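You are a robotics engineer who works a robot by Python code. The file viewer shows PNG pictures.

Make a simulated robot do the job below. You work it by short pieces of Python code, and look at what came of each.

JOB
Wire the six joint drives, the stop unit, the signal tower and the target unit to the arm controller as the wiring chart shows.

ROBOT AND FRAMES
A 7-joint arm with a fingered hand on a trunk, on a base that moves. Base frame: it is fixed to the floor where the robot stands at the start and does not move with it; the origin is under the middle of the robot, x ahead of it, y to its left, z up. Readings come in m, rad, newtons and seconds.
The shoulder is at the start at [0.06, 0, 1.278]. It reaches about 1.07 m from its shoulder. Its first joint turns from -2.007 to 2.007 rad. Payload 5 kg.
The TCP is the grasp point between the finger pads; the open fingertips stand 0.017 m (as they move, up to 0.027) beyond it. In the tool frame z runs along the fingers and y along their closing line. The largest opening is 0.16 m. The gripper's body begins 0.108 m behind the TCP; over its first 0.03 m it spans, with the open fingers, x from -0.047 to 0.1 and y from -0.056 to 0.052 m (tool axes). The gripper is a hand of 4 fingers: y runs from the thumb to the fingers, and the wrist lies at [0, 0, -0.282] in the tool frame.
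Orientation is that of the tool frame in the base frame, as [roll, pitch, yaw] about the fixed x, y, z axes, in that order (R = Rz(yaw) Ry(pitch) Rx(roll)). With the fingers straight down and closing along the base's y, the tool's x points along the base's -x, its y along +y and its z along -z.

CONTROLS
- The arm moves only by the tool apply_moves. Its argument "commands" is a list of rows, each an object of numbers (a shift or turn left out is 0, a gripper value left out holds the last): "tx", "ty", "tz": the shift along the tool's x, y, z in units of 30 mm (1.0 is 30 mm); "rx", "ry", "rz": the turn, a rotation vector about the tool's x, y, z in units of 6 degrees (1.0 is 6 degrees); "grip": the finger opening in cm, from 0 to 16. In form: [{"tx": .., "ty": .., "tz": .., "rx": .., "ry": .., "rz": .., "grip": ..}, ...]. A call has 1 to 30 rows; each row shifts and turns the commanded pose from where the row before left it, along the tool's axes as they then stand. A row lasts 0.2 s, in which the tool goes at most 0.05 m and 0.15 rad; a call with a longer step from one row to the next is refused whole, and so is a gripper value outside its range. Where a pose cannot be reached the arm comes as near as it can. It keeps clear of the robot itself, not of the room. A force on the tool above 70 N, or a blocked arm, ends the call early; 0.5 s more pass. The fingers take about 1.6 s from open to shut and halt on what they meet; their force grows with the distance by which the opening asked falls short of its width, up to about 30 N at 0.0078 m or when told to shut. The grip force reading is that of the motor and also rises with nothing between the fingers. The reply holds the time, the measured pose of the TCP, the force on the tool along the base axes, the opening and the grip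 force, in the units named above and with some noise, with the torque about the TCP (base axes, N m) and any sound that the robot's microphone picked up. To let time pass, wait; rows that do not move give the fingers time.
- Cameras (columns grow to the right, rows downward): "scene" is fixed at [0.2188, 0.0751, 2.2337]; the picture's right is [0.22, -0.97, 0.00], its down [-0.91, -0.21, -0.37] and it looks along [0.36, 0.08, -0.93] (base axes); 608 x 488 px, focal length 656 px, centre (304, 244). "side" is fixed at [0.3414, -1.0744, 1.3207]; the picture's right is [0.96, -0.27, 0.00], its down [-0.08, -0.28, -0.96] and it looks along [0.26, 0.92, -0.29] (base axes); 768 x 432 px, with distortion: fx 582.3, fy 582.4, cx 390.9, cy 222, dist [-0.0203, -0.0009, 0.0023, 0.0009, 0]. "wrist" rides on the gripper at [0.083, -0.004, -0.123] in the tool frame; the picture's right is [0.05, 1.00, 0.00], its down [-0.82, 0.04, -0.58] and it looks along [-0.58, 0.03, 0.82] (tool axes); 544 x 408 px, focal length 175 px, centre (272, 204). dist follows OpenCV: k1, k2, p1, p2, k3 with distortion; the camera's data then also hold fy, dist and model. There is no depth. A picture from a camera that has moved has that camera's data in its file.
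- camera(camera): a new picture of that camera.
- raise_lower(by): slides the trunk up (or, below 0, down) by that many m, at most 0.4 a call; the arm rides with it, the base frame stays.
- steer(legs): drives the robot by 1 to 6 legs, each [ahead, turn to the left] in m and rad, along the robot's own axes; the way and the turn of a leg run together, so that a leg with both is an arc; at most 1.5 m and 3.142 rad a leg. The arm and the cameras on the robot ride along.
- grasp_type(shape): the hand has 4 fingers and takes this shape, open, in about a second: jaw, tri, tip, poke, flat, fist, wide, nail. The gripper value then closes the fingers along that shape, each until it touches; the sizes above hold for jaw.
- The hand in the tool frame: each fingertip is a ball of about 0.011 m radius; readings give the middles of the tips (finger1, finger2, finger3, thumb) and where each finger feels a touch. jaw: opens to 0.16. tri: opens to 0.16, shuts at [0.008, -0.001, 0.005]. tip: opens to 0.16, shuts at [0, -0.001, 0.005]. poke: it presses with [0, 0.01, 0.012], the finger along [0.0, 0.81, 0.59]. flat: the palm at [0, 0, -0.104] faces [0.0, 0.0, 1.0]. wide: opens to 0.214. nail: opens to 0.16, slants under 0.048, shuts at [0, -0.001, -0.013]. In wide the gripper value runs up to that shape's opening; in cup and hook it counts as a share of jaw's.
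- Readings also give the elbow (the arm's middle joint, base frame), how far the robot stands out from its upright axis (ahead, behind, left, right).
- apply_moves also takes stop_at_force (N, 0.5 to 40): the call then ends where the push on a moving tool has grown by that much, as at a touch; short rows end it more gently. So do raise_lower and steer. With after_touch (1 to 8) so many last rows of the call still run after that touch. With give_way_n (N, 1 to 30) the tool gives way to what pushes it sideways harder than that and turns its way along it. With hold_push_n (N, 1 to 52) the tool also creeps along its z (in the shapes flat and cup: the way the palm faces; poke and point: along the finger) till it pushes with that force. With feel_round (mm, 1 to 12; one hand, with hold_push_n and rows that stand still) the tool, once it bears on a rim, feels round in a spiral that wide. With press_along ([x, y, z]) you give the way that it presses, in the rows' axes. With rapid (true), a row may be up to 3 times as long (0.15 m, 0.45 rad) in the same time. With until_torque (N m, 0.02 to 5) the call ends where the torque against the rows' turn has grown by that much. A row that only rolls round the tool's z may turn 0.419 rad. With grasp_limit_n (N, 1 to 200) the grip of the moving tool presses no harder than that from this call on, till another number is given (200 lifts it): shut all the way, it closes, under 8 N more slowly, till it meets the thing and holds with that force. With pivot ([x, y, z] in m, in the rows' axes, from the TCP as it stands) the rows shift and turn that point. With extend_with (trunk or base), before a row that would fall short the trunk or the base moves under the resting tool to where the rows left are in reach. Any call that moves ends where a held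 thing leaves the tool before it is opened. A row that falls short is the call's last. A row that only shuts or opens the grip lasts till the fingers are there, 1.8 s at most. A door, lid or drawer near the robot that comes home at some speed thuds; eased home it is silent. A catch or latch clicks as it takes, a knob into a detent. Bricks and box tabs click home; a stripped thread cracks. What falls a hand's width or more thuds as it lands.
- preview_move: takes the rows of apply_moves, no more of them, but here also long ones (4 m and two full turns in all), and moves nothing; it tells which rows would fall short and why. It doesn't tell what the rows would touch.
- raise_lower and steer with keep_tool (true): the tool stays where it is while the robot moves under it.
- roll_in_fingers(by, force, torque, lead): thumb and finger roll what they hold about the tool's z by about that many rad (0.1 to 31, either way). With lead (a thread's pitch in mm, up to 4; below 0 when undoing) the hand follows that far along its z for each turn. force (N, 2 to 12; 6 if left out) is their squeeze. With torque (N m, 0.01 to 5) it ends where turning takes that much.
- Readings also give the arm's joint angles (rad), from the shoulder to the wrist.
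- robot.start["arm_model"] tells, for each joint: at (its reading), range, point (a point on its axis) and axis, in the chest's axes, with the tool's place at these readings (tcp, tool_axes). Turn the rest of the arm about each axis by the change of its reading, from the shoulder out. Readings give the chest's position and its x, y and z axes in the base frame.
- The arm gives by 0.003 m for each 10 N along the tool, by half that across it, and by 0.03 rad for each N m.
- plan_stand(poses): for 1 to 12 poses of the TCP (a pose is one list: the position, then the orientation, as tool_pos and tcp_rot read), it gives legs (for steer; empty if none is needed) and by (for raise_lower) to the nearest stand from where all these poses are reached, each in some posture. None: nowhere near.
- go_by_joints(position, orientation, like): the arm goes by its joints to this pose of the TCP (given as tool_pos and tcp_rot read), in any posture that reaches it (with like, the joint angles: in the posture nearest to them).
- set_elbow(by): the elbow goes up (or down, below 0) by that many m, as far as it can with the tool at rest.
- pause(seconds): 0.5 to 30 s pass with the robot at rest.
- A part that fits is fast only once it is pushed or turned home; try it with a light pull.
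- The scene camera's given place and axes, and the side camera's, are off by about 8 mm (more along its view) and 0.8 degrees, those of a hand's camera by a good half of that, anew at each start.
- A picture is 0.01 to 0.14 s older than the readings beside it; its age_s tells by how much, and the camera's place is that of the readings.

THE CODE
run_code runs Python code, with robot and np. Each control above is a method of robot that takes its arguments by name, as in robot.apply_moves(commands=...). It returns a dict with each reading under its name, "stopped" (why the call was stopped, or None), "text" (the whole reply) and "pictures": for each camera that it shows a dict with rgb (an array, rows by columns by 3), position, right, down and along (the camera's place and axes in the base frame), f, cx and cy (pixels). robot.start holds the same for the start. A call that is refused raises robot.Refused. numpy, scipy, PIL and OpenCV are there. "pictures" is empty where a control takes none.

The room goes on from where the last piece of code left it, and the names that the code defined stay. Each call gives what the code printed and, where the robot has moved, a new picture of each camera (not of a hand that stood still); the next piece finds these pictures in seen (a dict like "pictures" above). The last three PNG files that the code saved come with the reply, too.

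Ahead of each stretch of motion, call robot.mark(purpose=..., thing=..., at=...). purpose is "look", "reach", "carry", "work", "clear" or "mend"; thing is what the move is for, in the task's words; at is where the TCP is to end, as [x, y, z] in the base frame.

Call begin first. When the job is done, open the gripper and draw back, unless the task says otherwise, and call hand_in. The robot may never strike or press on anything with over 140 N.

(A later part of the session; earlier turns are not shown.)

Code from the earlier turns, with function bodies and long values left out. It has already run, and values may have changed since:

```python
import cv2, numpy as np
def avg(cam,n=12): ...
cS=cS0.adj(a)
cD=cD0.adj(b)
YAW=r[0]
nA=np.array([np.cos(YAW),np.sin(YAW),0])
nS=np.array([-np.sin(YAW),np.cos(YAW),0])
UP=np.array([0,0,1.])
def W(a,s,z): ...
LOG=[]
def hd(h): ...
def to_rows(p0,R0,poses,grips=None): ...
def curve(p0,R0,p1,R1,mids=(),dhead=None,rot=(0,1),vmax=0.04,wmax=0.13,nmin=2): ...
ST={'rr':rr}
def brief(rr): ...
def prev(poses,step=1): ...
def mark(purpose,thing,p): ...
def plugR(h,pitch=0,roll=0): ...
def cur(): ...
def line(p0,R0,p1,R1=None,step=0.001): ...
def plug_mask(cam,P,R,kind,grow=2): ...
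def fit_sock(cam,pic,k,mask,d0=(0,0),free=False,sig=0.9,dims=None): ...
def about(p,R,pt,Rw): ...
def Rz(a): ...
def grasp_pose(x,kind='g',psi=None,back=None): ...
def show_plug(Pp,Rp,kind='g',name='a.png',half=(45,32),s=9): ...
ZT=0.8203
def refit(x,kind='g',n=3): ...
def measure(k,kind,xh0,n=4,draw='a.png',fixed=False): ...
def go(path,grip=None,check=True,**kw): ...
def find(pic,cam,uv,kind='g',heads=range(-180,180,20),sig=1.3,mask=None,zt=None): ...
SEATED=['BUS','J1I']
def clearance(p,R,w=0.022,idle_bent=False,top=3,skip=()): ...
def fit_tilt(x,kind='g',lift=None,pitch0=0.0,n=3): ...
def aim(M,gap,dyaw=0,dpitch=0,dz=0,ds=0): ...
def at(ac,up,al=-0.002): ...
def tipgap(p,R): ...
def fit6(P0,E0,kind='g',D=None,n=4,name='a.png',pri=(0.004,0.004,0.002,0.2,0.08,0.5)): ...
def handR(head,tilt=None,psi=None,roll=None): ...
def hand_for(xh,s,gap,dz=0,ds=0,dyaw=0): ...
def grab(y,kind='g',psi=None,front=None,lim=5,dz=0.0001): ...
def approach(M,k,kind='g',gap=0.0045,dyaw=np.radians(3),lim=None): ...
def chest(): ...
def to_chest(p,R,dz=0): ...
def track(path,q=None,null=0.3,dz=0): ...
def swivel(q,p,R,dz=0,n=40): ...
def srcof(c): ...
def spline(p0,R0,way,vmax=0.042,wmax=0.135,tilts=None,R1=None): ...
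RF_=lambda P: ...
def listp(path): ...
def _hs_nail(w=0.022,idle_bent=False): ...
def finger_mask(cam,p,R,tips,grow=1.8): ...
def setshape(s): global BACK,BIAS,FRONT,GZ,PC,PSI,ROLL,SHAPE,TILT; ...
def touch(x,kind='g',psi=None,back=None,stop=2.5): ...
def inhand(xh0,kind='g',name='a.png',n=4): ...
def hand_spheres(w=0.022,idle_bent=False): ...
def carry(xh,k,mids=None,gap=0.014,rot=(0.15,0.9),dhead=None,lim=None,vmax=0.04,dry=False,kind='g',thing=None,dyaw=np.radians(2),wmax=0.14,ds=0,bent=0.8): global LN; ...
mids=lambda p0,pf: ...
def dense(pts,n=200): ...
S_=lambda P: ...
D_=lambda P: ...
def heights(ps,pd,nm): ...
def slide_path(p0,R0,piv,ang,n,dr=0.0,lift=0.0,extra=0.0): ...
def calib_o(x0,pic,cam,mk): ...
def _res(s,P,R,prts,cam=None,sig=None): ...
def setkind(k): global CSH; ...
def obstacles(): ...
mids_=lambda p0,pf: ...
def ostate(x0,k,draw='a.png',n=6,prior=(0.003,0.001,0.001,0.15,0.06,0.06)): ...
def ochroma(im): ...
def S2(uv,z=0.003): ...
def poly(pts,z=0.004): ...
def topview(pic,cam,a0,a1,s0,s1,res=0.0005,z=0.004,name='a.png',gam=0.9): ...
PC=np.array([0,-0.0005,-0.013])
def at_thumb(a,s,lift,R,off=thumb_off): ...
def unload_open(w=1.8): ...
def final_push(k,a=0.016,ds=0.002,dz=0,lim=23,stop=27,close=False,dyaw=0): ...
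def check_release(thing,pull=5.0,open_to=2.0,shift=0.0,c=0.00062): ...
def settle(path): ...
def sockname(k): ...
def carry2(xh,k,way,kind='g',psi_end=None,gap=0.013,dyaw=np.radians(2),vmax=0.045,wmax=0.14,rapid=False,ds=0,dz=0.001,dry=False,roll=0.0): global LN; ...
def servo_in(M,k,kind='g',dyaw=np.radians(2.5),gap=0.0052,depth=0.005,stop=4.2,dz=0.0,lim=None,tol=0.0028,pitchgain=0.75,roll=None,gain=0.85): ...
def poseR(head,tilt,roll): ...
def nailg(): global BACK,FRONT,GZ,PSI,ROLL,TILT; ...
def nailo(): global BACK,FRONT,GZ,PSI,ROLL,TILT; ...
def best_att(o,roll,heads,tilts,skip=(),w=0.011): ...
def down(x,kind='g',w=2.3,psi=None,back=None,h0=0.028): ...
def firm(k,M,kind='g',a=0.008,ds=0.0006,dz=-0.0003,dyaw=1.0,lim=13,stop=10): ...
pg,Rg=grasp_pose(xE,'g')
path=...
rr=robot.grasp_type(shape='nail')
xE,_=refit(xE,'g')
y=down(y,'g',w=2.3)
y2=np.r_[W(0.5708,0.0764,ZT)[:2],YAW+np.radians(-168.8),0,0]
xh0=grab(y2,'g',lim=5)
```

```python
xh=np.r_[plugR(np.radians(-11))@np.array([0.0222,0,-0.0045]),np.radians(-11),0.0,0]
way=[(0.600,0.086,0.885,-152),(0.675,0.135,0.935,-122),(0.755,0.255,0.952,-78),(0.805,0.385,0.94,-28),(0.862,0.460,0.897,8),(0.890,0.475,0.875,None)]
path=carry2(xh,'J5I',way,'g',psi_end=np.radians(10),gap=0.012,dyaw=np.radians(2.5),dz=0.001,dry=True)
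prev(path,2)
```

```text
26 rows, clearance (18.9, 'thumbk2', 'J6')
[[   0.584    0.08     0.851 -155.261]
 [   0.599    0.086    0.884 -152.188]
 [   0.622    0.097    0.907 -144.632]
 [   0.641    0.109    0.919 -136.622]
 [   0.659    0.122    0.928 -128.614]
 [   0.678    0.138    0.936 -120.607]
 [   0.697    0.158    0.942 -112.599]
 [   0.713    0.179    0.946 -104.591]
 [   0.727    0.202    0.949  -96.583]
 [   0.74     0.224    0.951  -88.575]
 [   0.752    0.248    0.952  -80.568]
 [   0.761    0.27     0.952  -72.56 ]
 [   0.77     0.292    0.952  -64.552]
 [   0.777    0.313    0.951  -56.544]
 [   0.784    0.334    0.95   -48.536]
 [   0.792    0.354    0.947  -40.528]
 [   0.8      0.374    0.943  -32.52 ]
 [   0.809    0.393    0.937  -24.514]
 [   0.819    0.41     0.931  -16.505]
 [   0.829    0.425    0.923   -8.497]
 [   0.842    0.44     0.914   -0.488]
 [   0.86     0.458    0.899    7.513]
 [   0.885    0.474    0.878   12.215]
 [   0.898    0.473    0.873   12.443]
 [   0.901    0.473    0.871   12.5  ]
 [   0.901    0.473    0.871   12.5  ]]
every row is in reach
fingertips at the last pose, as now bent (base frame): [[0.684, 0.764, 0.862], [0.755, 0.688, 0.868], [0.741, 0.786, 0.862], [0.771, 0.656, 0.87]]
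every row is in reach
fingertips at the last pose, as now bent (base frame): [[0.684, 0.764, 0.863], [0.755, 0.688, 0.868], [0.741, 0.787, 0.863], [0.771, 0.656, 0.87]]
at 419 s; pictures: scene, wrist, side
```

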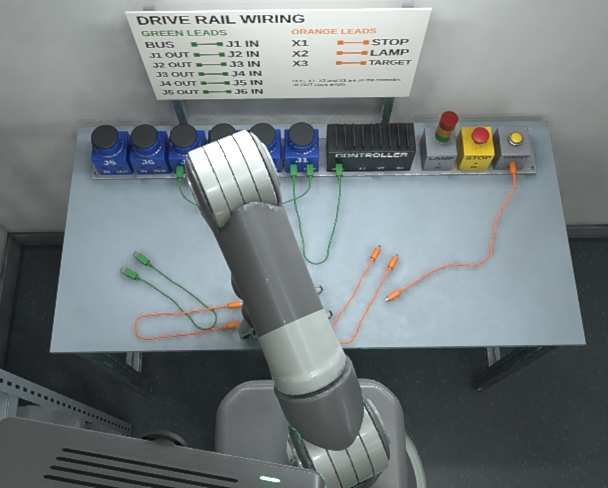

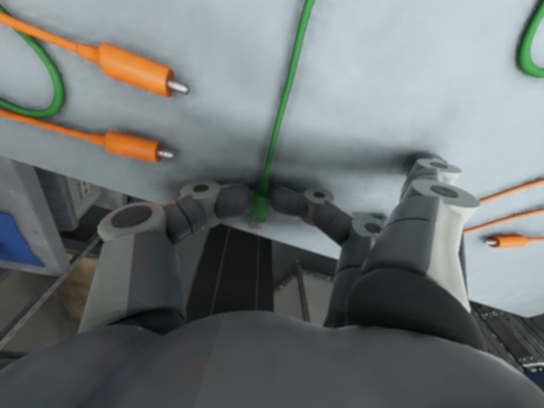

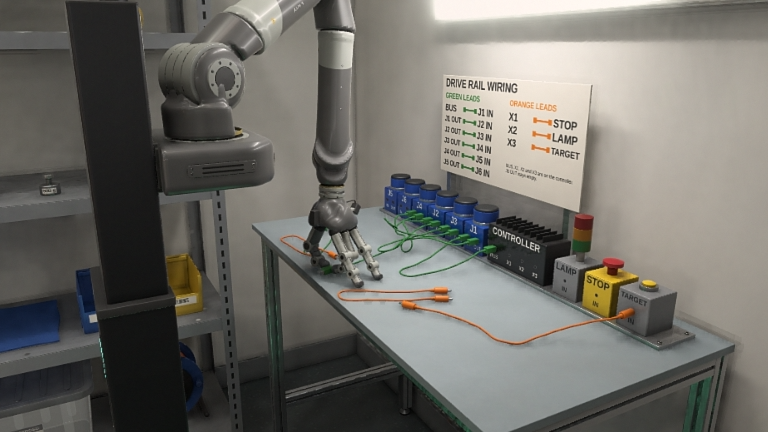

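```python
way=[(0.598,0.085,0.885,-150),(0.675,0.135,0.935,-120),(0.755,0.255,0.952,-78),(0.805,0.385,0.94,-28),(0.862,0.460,0.897,8),(0.888,0.475,0.876,None)]
M=carry2(xh,'J5I',way,'g',psi_end=np.radians(10),gap=0.012,dyaw=np.radians(2.5),dz=0.001,vmax=0.038)
```

```text
27 rows, clearance (18.9, 'thumbk2', 'J6')
t 425.1 pinch(a,s,z) [0.8985 0.4754 0.8692] head 12.9 tilt 4.8 roll 0.6 F(a,s,z) [-0.1  0.5  0.6] T [ 0.01 -0.   -0.02] w 0.0115 gf 5.0 q [-0.654, 1.506, 0.206, 0.503, -0.613, 1.257, -1.361] stopped: None
    fingertips: [[0.0294, 0.1098, -0.0023], [0.0002, 0.0152, -0.0126], [-0.029, 0.1098, -0.0034], [0.0007, -0.0186, -0.0135]]
    touch: [-, [0.0014, 0.007, -0.0132], -, [-0.0016, -0.0083, -0.0121]]
    joints allow a turn about the tool's z of: [4.538, -1.571]
hand fwd 22.1 left -3.7 up -5.7 mm, yaw -7.8 pitch -2.2 roll -2.4 tip [34.  -5.3 -6.2] 0.94
sock d [-0.65  0.01] +- [0.03 0.03] 0.79 | socket - tip (a,s,z) mm [14.78 -3.76  2.63] plug yaw 5.0 pitch -2.6 roll -1.9 idle gap 34.1 thumb gap 33.3
at 425 s; pictures: scene, wrist, side, a.png
```

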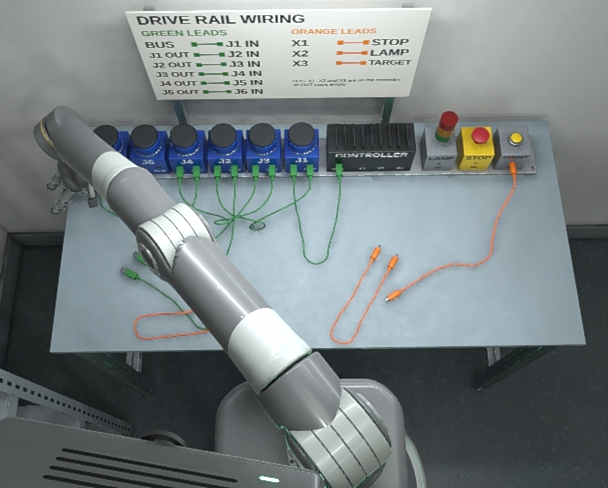

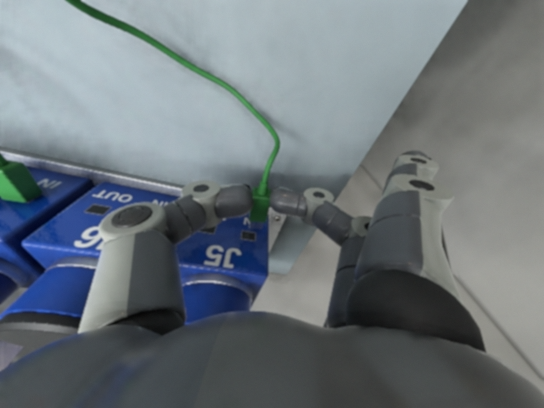

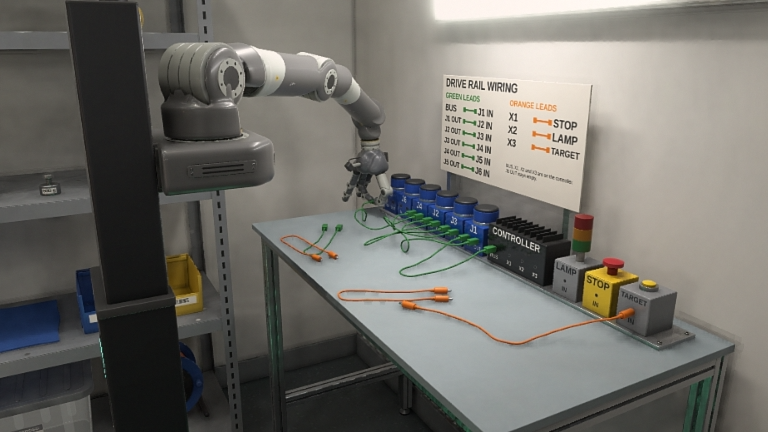

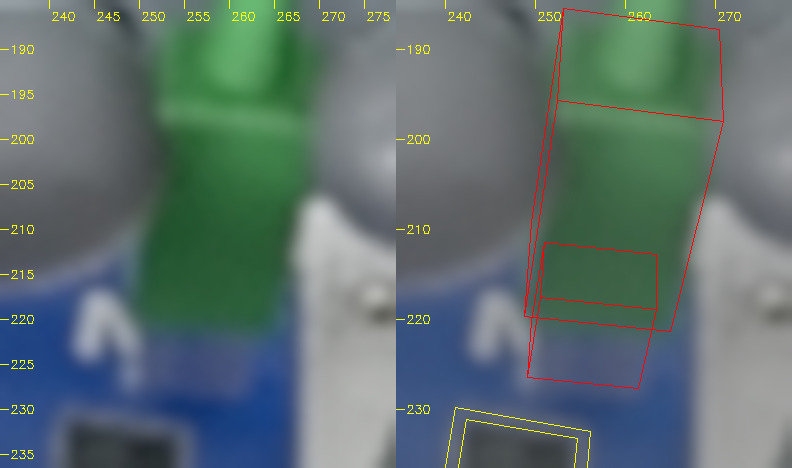

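```python
p0,R0=cur();p1,R1=aim(M,0.005,dyaw=np.radians(2.8))
for d in (0.02,0.03,0.04,0.05):
    print(d,robot.preview_move(commands=to_rows(p0,R0,[(p1,R1)]+line(p1,R1,p1+nA*d,step=0.01)))['text'].split('\n')[0])
print(track([(p1+nA*d,R1) for d in (0,0.017,0.03)],null=0).round(2))
print(clearance(p1+nA*0.0165,R1,w=0.011,idle_bent=0.8,top=4))
```

```text
0.02 every row is in reach
0.03 would fall short: row 4 (row 4: the arm is stretched; short by 0.011 m and 0.0 rad; the last pose is in reach with the trunk moved by -0.05 m; with extend_with the robot looks for a place from which the rows are in reach)
0.04 would fall short: row 4, 5 (row 4: the arm is stretched; short by 0.011 m and 0.0 rad; no clear posture reaches the last pose from here; it does with the base 0.1 m ahead and 0.0 to the left; it does with the tool turned by [0.489, -0.192, 0.035] rad about the base axes; with extend_with the robot looks for a place from which the rows are in reach)
0.05 would fall short: row 4, 5, 6 (row 4: the arm is stretched; short by 0.011 m and 0.0 rad; no clear posture reaches the last pose from here; it does with the base 0.1 m ahead and 0.0 to the left and the trunk moved by -0.15; it does with the tool turned by [0.489, -0.192, 0.035] rad about the base axes; with extend_with the robot looks for a place from which the rows are in reach)
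[[-0.64  1.45  0.2   0.61 -0.6   1.14 -1.26]
 [-0.65  1.56  0.2   0.39 -0.62  1.27 -1.36]
 [-0.65  1.6   0.2   0.26 -0.63  1.32 -1.4 ]]
[(-0.7, 'thumbk2', 'J6'), (0.8, 'thumbk2', 'J5'), (10.7, 'palm', 'J5cap'), (11.0, 'thumbk2', 'J6cap')]
at 425 s; pictures: scene, wrist, side
```

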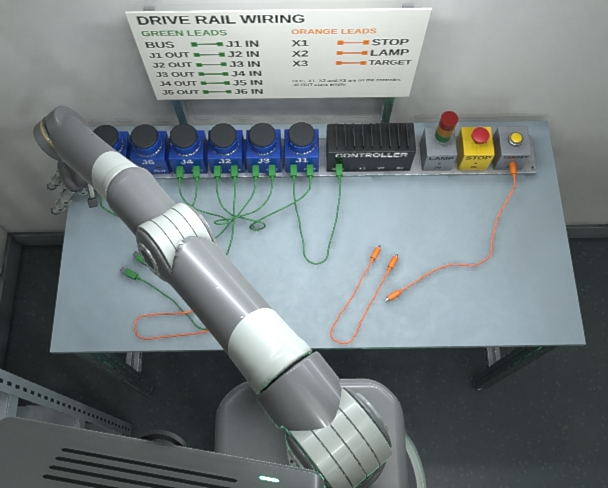

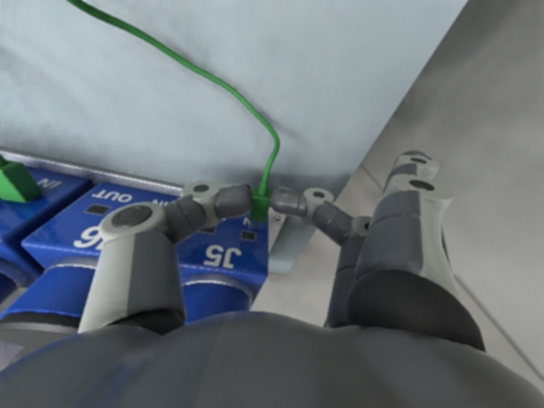

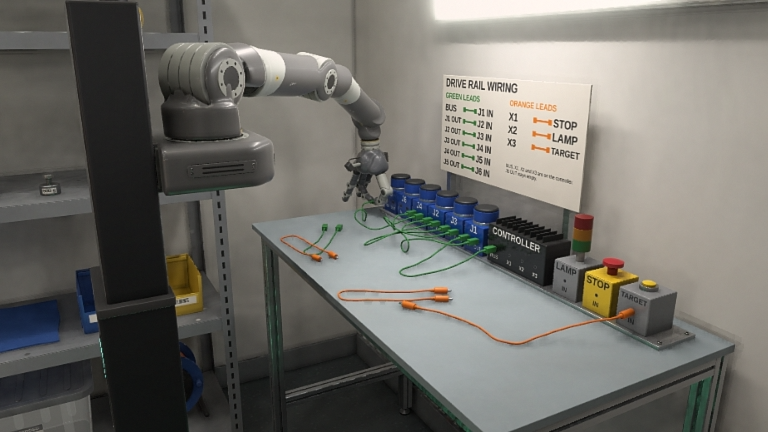

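```python
p0,R0=cur();mark('carry','green lead to J5 IN',p0)
rr=robot.steer(legs=[[0.045,0.0]],keep_tool=True);ST['rr']=rr;brief(rr);print([l for l in rr['text'].split('\n') if l.startswith(('robot x','chest pos'))])
M=measure('J5I','g',M['x'])
p0,R0=cur();p1,R1=aim(M,0.005,dyaw=np.radians(2.8))
for d in (0.03,0.04,0.05):
    print(d,robot.preview_move(commands=to_rows(p0,R0,[(p1,R1)]+line(p1,R1,p1+nA*d,step=0.01)))['text'].split('\n')[0])
pic,cam=ST['pic'],ST['cam'];mk=finger_mask(cam,ST['p'],ST['R'],ST['rr']['fingertips'])&plug_mask(cam,M['Pp'],M['Rp'],'g',1)
for k in ('J5I','J5O','J6O'):
    try: d,sd,e=fit_sock(cam,pic,k,mk);print(k,(d*1000).round(2),round(e,2))
    except Exception as ex: print(k,ex)
```

```text
t 426.8 pinch(a,s,z) [0.8979 0.4759 0.8691] head 12.9 tilt 4.9 roll 0.6 F(a,s,z) [-0.9 -0.1 -0.3] T [ 0.01 -0.01  0.04] w 0.0115 gf 4.9 q [-0.656, 1.339, 0.213, 0.857, -0.583, 1.044, -1.189] stopped: None
    fingertips: [[0.0294, 0.1098, -0.0023], [0.0002, 0.0152, -0.0126], [-0.029, 0.1098, -0.0034], [0.0007, -0.0186, -0.0135]]
    touch: [-, [0.0008, 0.0065, -0.013], -, [-0.0008, -0.0076, -0.0131]]
['robot x, y, heading: [0.2864, 0.0426, 0.237]', 'chest position: [0.2818, 0.0394, 1.279]']
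hand fwd 22.0 left -3.2 up -5.4 mm, yaw -7.1 pitch -1.5 roll -1.9 tip [33.9 -4.7 -5.7] 0.87
sock d [-0.88 -0.12] +- [0.03 0.03] 0.91 | socket - tip (a,s,z) mm [14.49 -5.38  1.79] plug yaw 5.6 pitch -1.7 roll -1.3 idle gap 33.4 thumb gap 32.8
0.03 every row is in reach
0.04 every row is in reach
0.05 every row is in reach
J5I [-0.88 -0.12] 0.91
J5O [-0.31  0.57] 2.29
J6O [-1.95 -0.29] 2.04
at 427 s; pictures: scene, wrist, side, a.png
```

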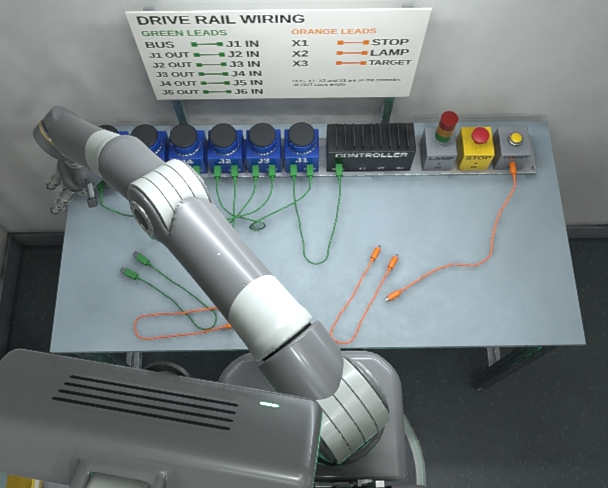

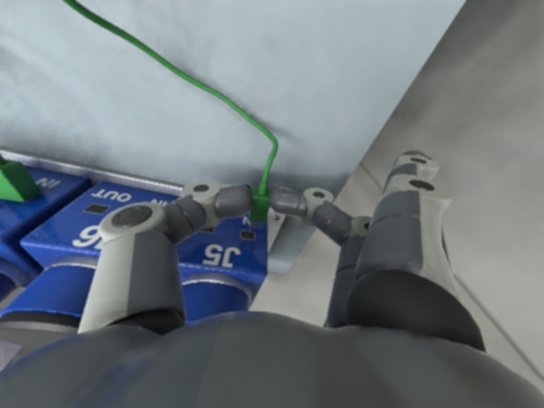

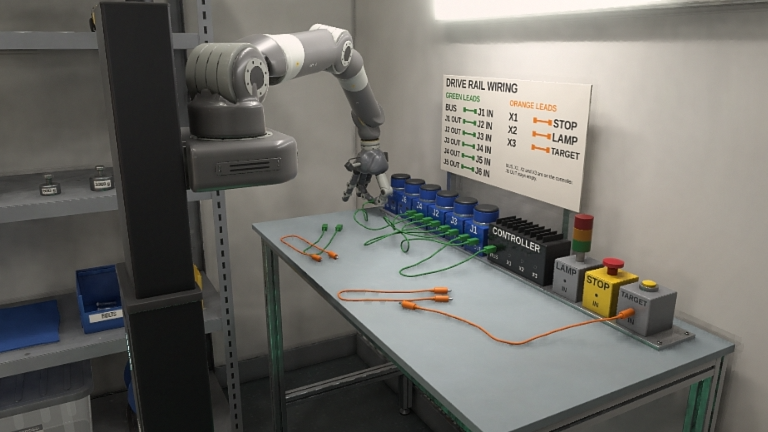

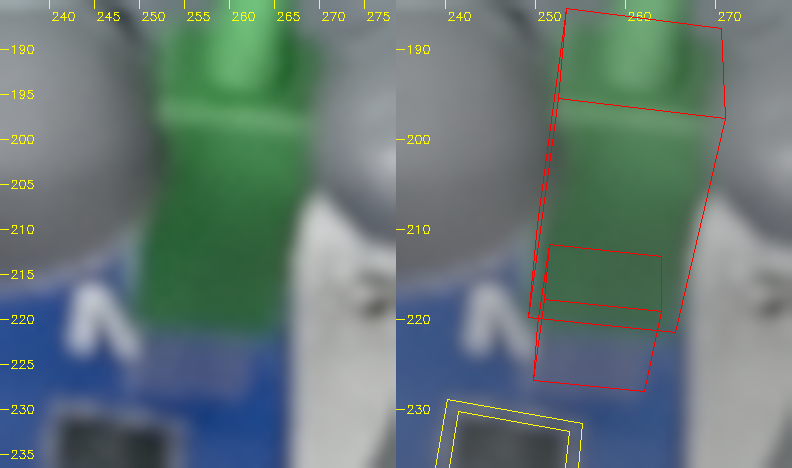

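```python
M2=servo_in(M,'J5I','g',dyaw=np.radians(3.0),dz=0.0002,depth=0.004,stop=6,lim=9)
```

```text
t 427.9 pinch(a,s,z) [0.9092 0.4702 0.872 ] head 10.4 tilt 6.1 roll 1.3 F(a,s,z) [ 0.6 -0.   0. ] T [-0.01 -0.02  0.01] w 0.0115 gf 5.2 q [-0.648, 1.326, 0.204, 0.878, -0.574, 1.0, -1.136] stopped: None
    fingertips: [[0.0294, 0.1098, -0.0023], [0.0002, 0.0152, -0.0126], [-0.029, 0.1098, -0.0034], [0.0007, -0.0186, -0.0135]]
    touch: [-, [0.0005, 0.0071, -0.013], -, [-0.0007, -0.0079, -0.0131]]
    joints allow a turn about the tool's z of: [4.712, -1.92]
hand fwd 22.3 left -3.1 up -5.7 mm, yaw -6.7 pitch -2.2 roll -0.9 tip [34.3 -4.5 -6.2] 1.05
sock d [-1.27  1.75] +- [0.07 0.09] 1.02 | socket - tip (a,s,z) mm [3.54 0.36 0.99] plug yaw 3.6 pitch -1.1 roll 0.5 idle gap 17.9 thumb gap 23.1
t 429.7 pinch(a,s,z) [0.9145 0.472  0.8726] head 10.4 tilt 6.1 roll 1.3 F(a,s,z) [-2.8  0.   0.4] T [-0.01 -0.03 -0.04] w 0.0112 gf 9.3 q [-0.648, 1.344, 0.204, 0.841, -0.576, 1.026, -1.155] stopped: None
    fingertips: [[0.0294, 0.1045, 0.0016], [-0.0003, 0.0144, -0.0133], [-0.0297, 0.1036, 0.0018], [0.0007, -0.0186, -0.0135]]
    touch: [-, [0.0008, 0.0077, -0.0123], -, [-0.0023, -0.0085, -0.0131]]
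    joints allow a turn about the tool's z of: [4.712, -1.92]
hand fwd 21.8 left -3.0 up -6.4 mm, yaw -6.7 pitch -4.1 roll -0.7 tip [33.7 -4.4 -7.3] 1.11
sock d [0.66 2.65] +- [0.15 0.23] 0.85 | socket - tip (a,s,z) mm [-0.59  1.27  2.47] plug yaw 3.6 pitch -3.1 roll 0.6 idle gap 10.8 thumb gap 18.5
at 430 s; pictures: scene, wrist, side, b.png
```

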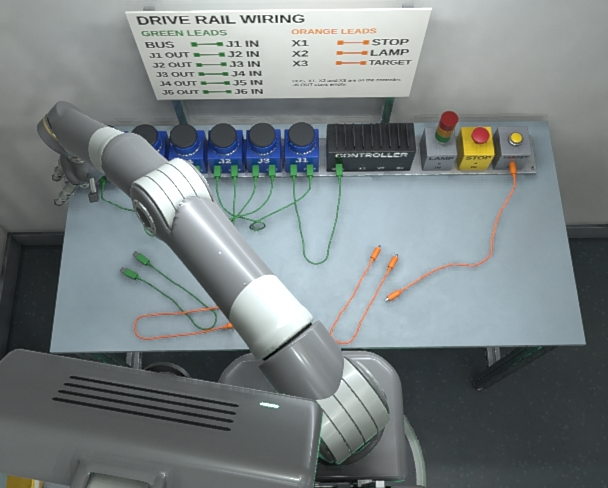

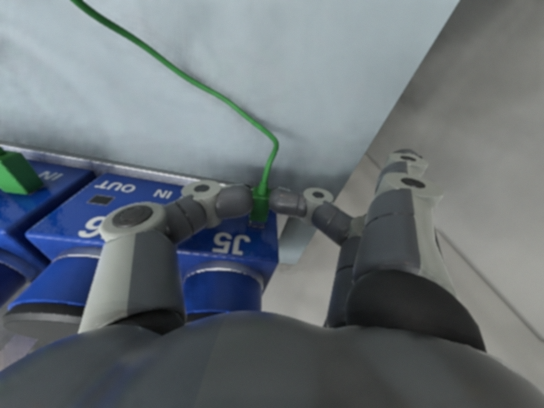

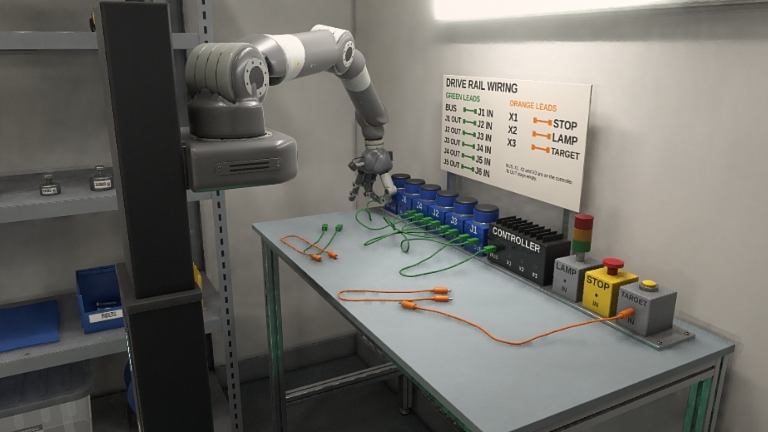

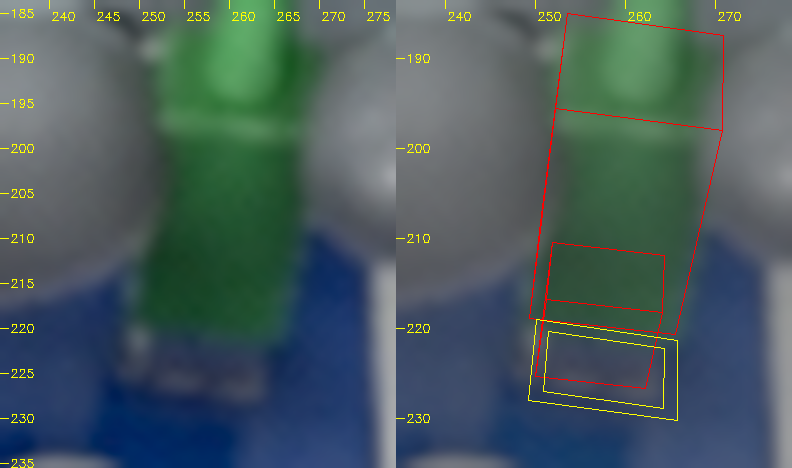

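```python
M3=firm('J5I',M2,'g',a=0.008,ds=0.0003,dz=0.0,dyaw=1.0,lim=15,stop=9)
```

```text
t 431.5 pinch(a,s,z) [0.9195 0.4709 0.8709] head 11.0 tilt 5.9 roll 1.2 F(a,s,z) [-10.4  -3.4   0.4] T [ 0.07 -0.1  -0.12] w 0.0104 gf 15.0 q [-0.644, 1.365, 0.206, 0.796, -0.579, 1.058, -1.192] stopped: None
    fingertips: [[0.0294, 0.1045, 0.0016], [-0.0003, 0.0144, -0.0133], [-0.0301, 0.0949, 0.0036], [-0.0002, -0.0193, -0.0132]]
    touch: [-, [0.0019, 0.0062, -0.0108], -, [-0.0029, -0.0097, -0.0101]]
    joints allow a turn about the tool's z of: [4.712, -1.92]
hand fwd 21.5 left -2.5 up -6.1 mm, yaw -6.0 pitch -3.9 roll 2.8 tip [33.4 -3.8 -6.9] 1.12
sock d [0.18 0.9 ] +- [0.36 0.68] 0.82 | socket - tip (a,s,z) mm [-5.86  0.52  1.96] plug yaw 4.9 pitch -3.0 roll 3.9 idle gap 4.3 thumb gap 11.5
depth 5.9 [(2.7, 'thumbk2', 'J6'), (4.4, 'thumbk2', 'J5'), (12.6, 'palm', 'J5cap')]
at 431 s; pictures: scene, wrist, side, b.png
```

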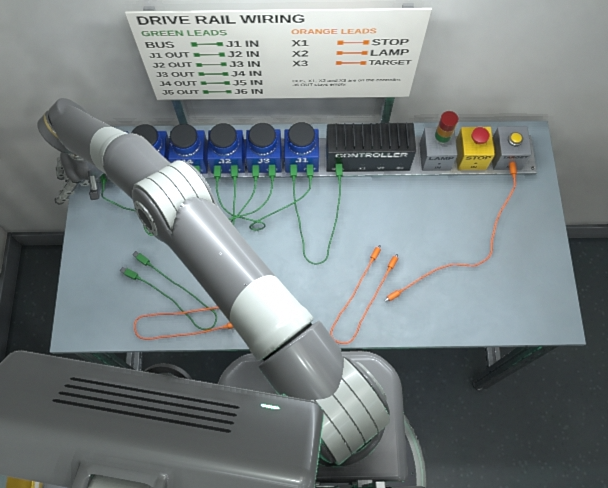

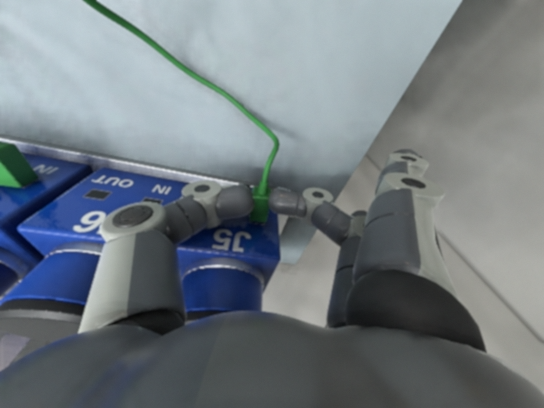

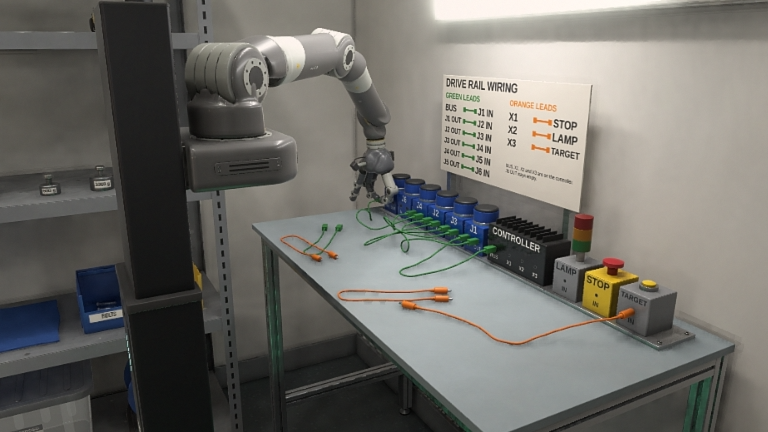

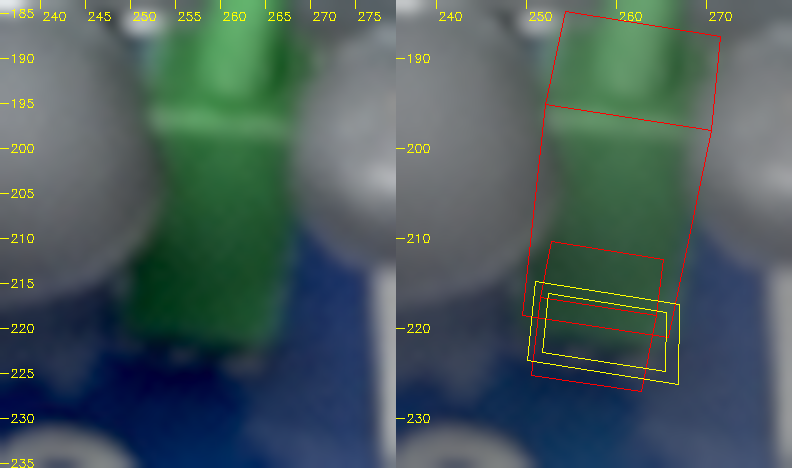

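```python
p0,R0=cur();pp,RR=about(p0,R0,p0+R0@PC,Rz(np.radians(-3.5)));print(clearance(pp+nA*0.0056,RR,w=0.0105,idle_bent=True))
rr=final_push('J5I',a=0.0125,ds=0.0004,dz=0.0002,lim=24,stop=17,dyaw=-3.5)
M4=measure('J5I','g',M3['x'],n=2,draw='b.png')
```

```text
[(1.1, 'thumbk2', 'J6'), (2.6, 'thumbk1', 'J5'), (8.6, 'palm', 'J5cap')]
t 433.6 pinch(a,s,z) [0.9246 0.474  0.8712] head 7.4 tilt 5.7 roll 1.2 F(a,s,z) [-21.1  -4.6   0.2] T [ 0.03 -0.22 -0.23] w 0.0093 gf 24.0 q [-0.653, 1.398, 0.194, 0.73, -0.576, 1.101, -1.162] stopped: None
    fingertips: [[0.0294, 0.1045, 0.0016], [0.0006, 0.0131, -0.0118], [-0.0301, 0.0949, 0.0036], [-0.0002, -0.0193, -0.0132]]
    touch: [-, [0.0028, 0.0067, -0.0092], -, [-0.004, -0.0091, -0.009]]
    joints allow a turn about the tool's z of: [4.538, -1.92]
    heard: snap
heard snap
hand fwd 21.4 left -2.8 up -6.2 mm, yaw -6.3 pitch -2.3 roll -2.2 tip [33.3 -4.1 -6.6] 1.1
sock d [-0.17 -0.07] +- [0.55 0.67] 0.71 | socket - tip (a,s,z) mm [-10.6    0.93   0.42] plug yaw 1.1 pitch -1.7 roll -1.1 idle gap -6.6 thumb gap 7.9
at 434 s; pictures: scene, wrist, side, b.png
```

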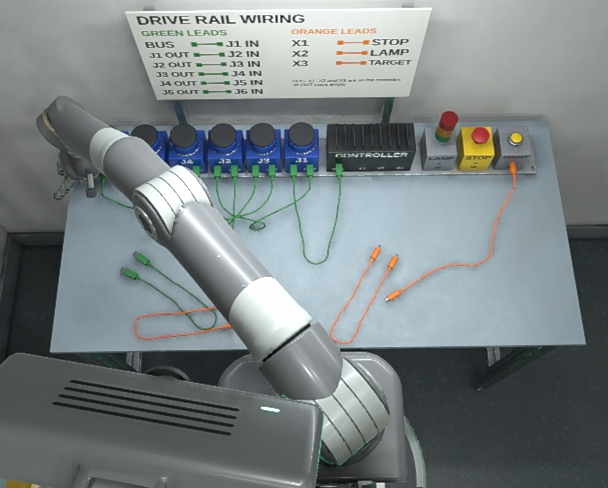

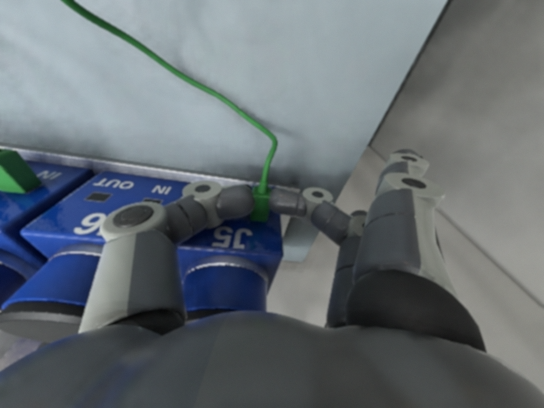

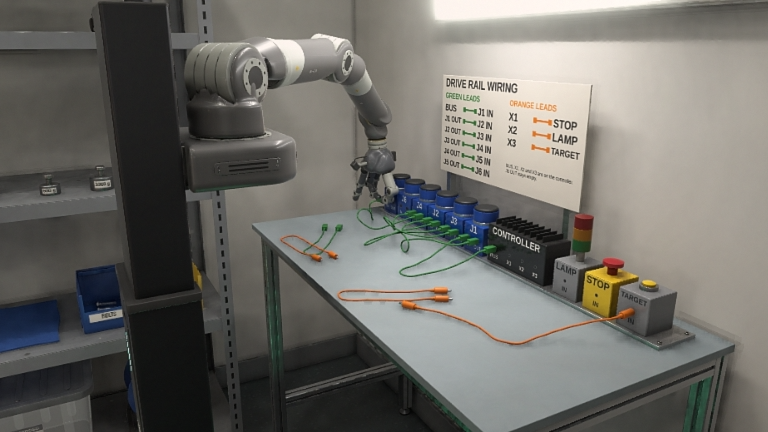

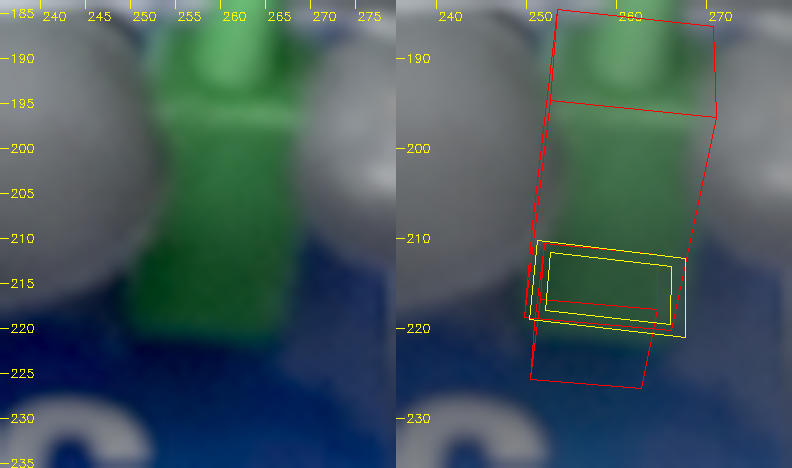

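```python
ok=check_release('green lead in J5 IN',pull=5.5,open_to=2.2,shift=0.0)
if ok: SEATED.append('J5I')
picD=avg('side',12);picS=avg('scene',12)
topview(picS,cS,0.52,0.97,-0.55,0.05,res=0.0006,name='a.png')
topview(picD,cD,0.52,0.97,-0.05,0.55,res=0.0007,name='b.png')
```

```text
t 434.7 pinch(a,s,z) [0.9232 0.4723 0.8707] head 7.5 tilt 6.2 roll 1.2 F(a,s,z) [ 8.9  2.6 -1.8] T [0.02 0.13 0.  ] w 0.0087 gf 23.9 q [-0.651, 1.36, 0.192, 0.803, -0.574, 1.049, -1.129] stopped: None
    fingertips: [[0.0294, 0.1045, 0.0016], [-0.0002, 0.0146, -0.0121], [-0.0301, 0.0949, 0.0036], [0.0006, -0.018, -0.0145]]
    touch: [-, [0.0013, 0.0071, -0.0109], -, [-0.0009, -0.0076, -0.0128]]
    joints allow a turn about the tool's z of: [4.538, -1.92]
pull 8.9 N, moved 1.6 mm
t 436.4 pinch(a,s,z) [0.9213 0.4705 0.8724] head 7.8 tilt 6.1 roll 1.2 F(a,s,z) [-0.2 -0.3 -0.2] T [ 0.02 -0.01  0.  ] w 0.0223 gf 0.1 q [-0.649, 1.36, 0.192, 0.805, -0.572, 1.051, -1.131] stopped: None
    fingertips: [[0.0306, 0.123, -0.0129], [0.0004, 0.021, -0.0119], [-0.0299, 0.1197, -0.0108], [-0.0001, -0.0243, -0.0146]]
    joints allow a turn about the tool's z of: [4.538, -1.92]
at 436 s; pictures: scene, wrist, side, a.png, b.png
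```

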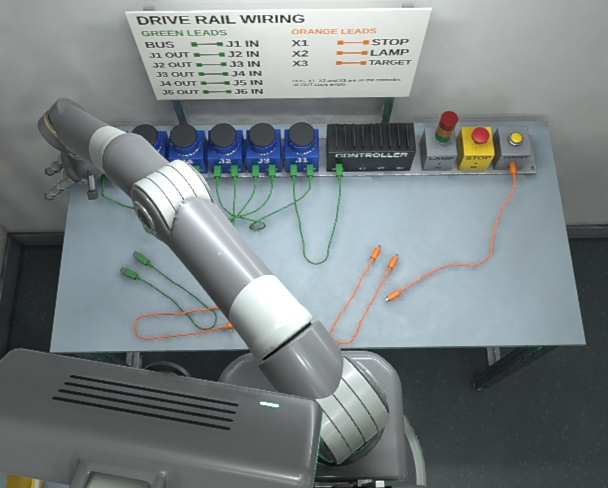

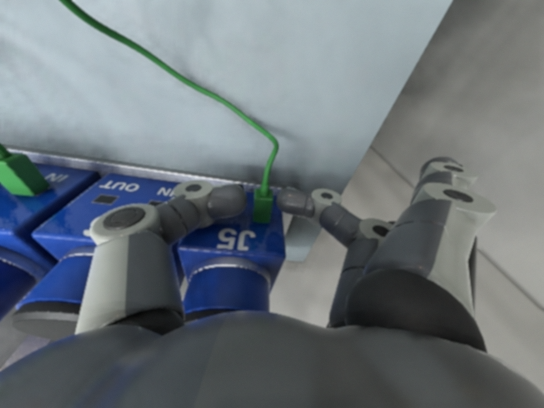

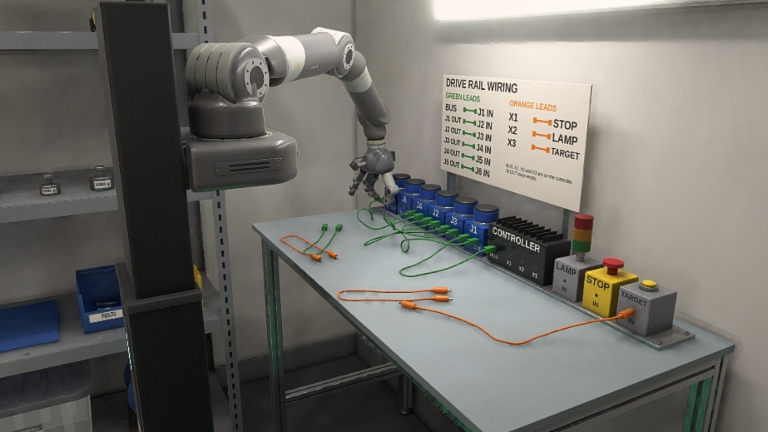

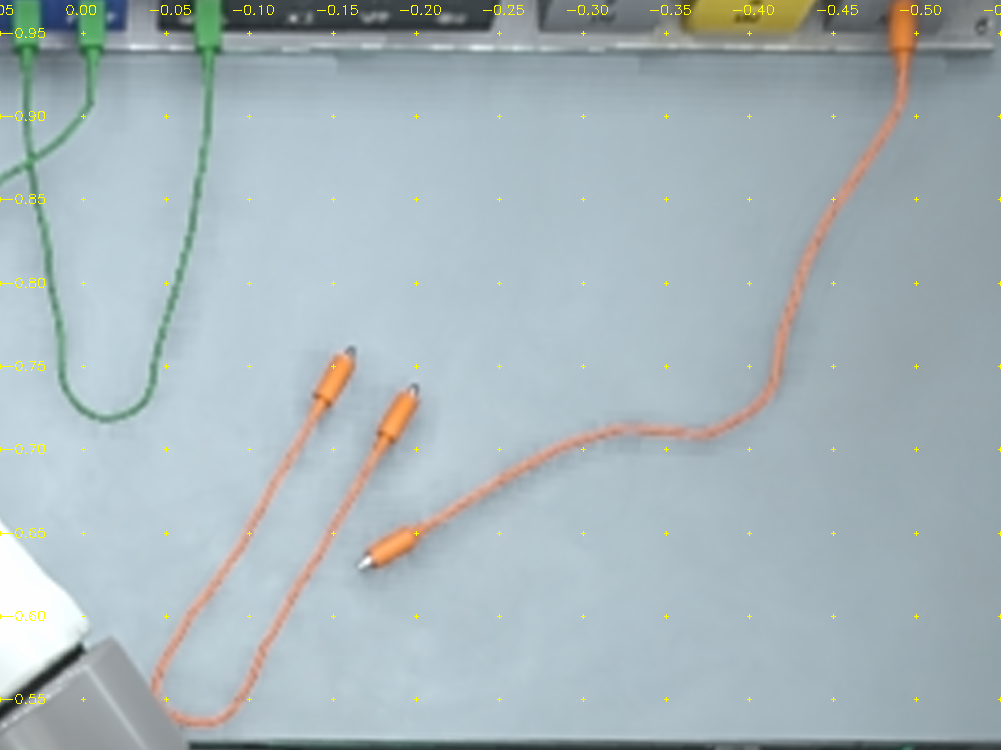

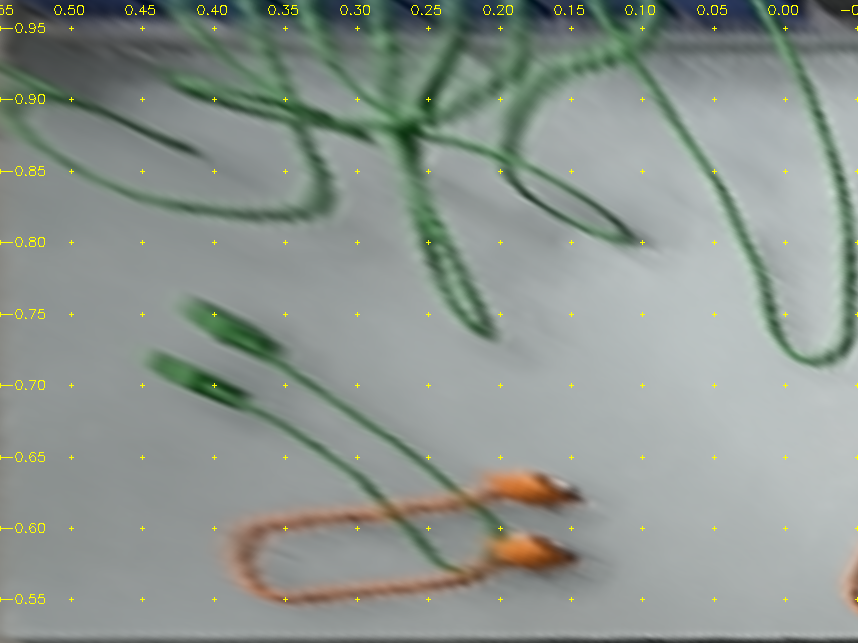

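```python
nailo()
def at_px(cam,a,s): return tuple(cam.proj(W(a,s,ZT+0.007)))
xB1=find(picS,cS,at_px(cS,0.740,-0.150),'o',heads=(-30,));xB2=find(picS,cS,at_px(cS,0.718,-0.187),'o',heads=(-30,));xAb=find(picS,cS,at_px(cS,0.640,-0.187),'o',heads=(120,))
pg,Rg=grasp_pose(xB2,'o');p0,R0=cur();pt=pg-hd(xB2[2])*0.018+UP*0.03
path=curve(p0,R0,pt,Rg,mids=[p0+UP*0.085-nA*0.04,p0+UP*0.11-nA*0.16-nS*0.05,pt+UP*0.13+nS*0.08],rot=(0.15,0.9),vmax=0.048)
listp(path);print([clearance(*q,w=0.022,top=1) for q in path[:6]]);print(robot.preview_move(commands=to_rows(p0,R0,path))['text'])
for e in LOG[-400:]:
    pass
print(len(LOG))
```

```text
found [ 0.7404 -0.1496] head -29.6 err 0.59
found [ 0.7181 -0.1874] head -30.6 err 0.58
found [ 0.6399 -0.1831] head 121.7 err 0.50
[[  0.912   0.469   0.889   7.488]
 [  0.888   0.459   0.915   7.488]
 [  0.859   0.431   0.937   4.152]
 [  0.834   0.394   0.95    1.482]
 [  0.813   0.353   0.958  -0.719]
 [  0.795   0.311   0.962  -2.63 ]
 [  0.779   0.267   0.964  -4.354]
 [  0.765   0.223   0.965  -5.953]
 [  0.753   0.178   0.964  -7.469]
 [  0.742   0.133   0.961  -8.933]
 [  0.732   0.088   0.957 -10.371]
 [  0.723   0.043   0.951 -11.808]
 [  0.715  -0.002   0.943 -13.269]
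 [  0.708  -0.047   0.932 -14.791]
 [  0.702  -0.091   0.918 -16.425]
 [  0.697  -0.132   0.899 -17.62 ]
 [  0.695  -0.162   0.876 -17.62 ]
 [  0.695  -0.174   0.862 -17.62 ]]
[[(10.8, 'finger', 'plug J5I')], [(38.9, 'thumbk1', 'J6')], [(75.5, 'thumbk1', 'J6')], [(90.2, 'idle_front', 'J5')], [(101.8, 'idle_front', 'J5cap')], [(116.1, 'idle_front', 'J5cap')]]
every row is in reach
fingertips at the last pose, as now bent (base frame): [[0.697, 0.12, 0.861], [0.72, 0.016, 0.86], [0.757, 0.113, 0.862], [0.717, -0.029, 0.862]]
219
at 436 s; pictures: scene, wrist, side
```

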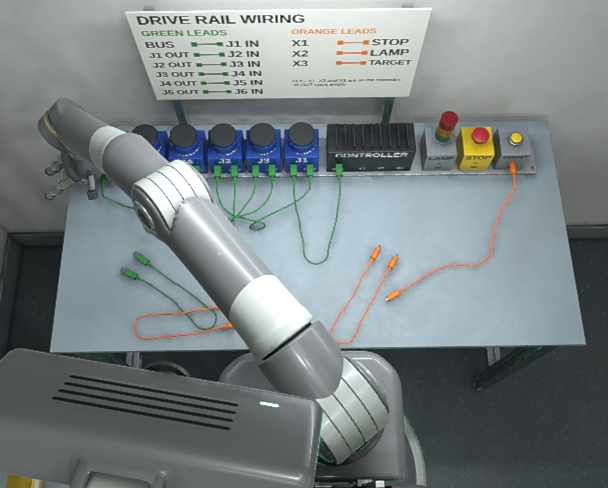

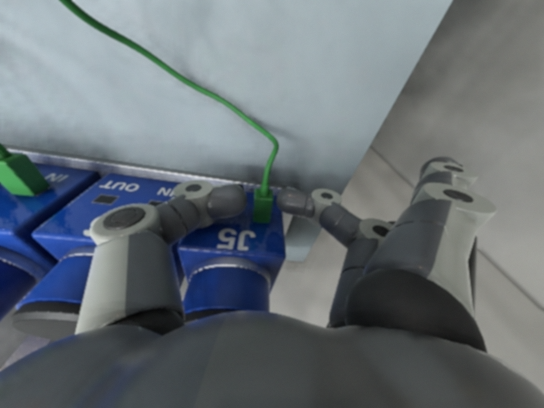

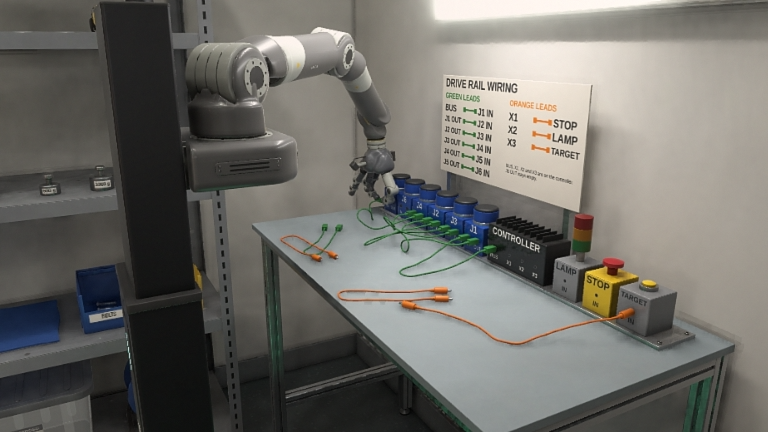

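```python
mark('reach','orange lead for STOP',pg)
rr=go(path,grip=2.3)
xB2,_=refit(xB2,'o');y,xh=fit_tilt(xB2,'o');xB1,_=refit(xB1,'o')
topview(ST['pic'],ST['cam'],0.64,0.80,-0.27,-0.05,res=0.00025,z=0.007,name='a.png').shape
```

```text
t 441.2 pinch(a,s,z) [ 0.6967 -0.1727  0.8615] head -17.4 tilt 2.5 roll 0.6 F(a,s,z) [0.4 0.1 0.1] T [0. 0. 0.] w 0.0232 gf 0.0 q [0.442, 0.803, 0.04, 2.276, -0.572, 0.028, -1.122] stopped: None
    fingertips: [[0.0294, 0.1242, -0.0151], [-0.0004, 0.0216, -0.0131], [-0.0301, 0.1186, -0.0109], [-0.0001, -0.0243, -0.0146]]
    joints allow a turn about the tool's z of: [6.109, -2.618]
plug [ 0.7192 -0.1875] head -31.0 err 1.40 front rel pinch [ 38.9 -10.2 -34.9]
plug [ 0.7192 -0.1876  0.8203] head -30.9 pitch -1.0 roll 0.0 | rel. hand yaw -13.4 along 40.3 across -0.9 up -34.9 err 0.69
plug [ 0.7411 -0.1496] head -27.6 err 0.91 front rel pinch [ 48.6  33.4 -35.4]
at 441 s; pictures: scene, wrist, side, a.png
```

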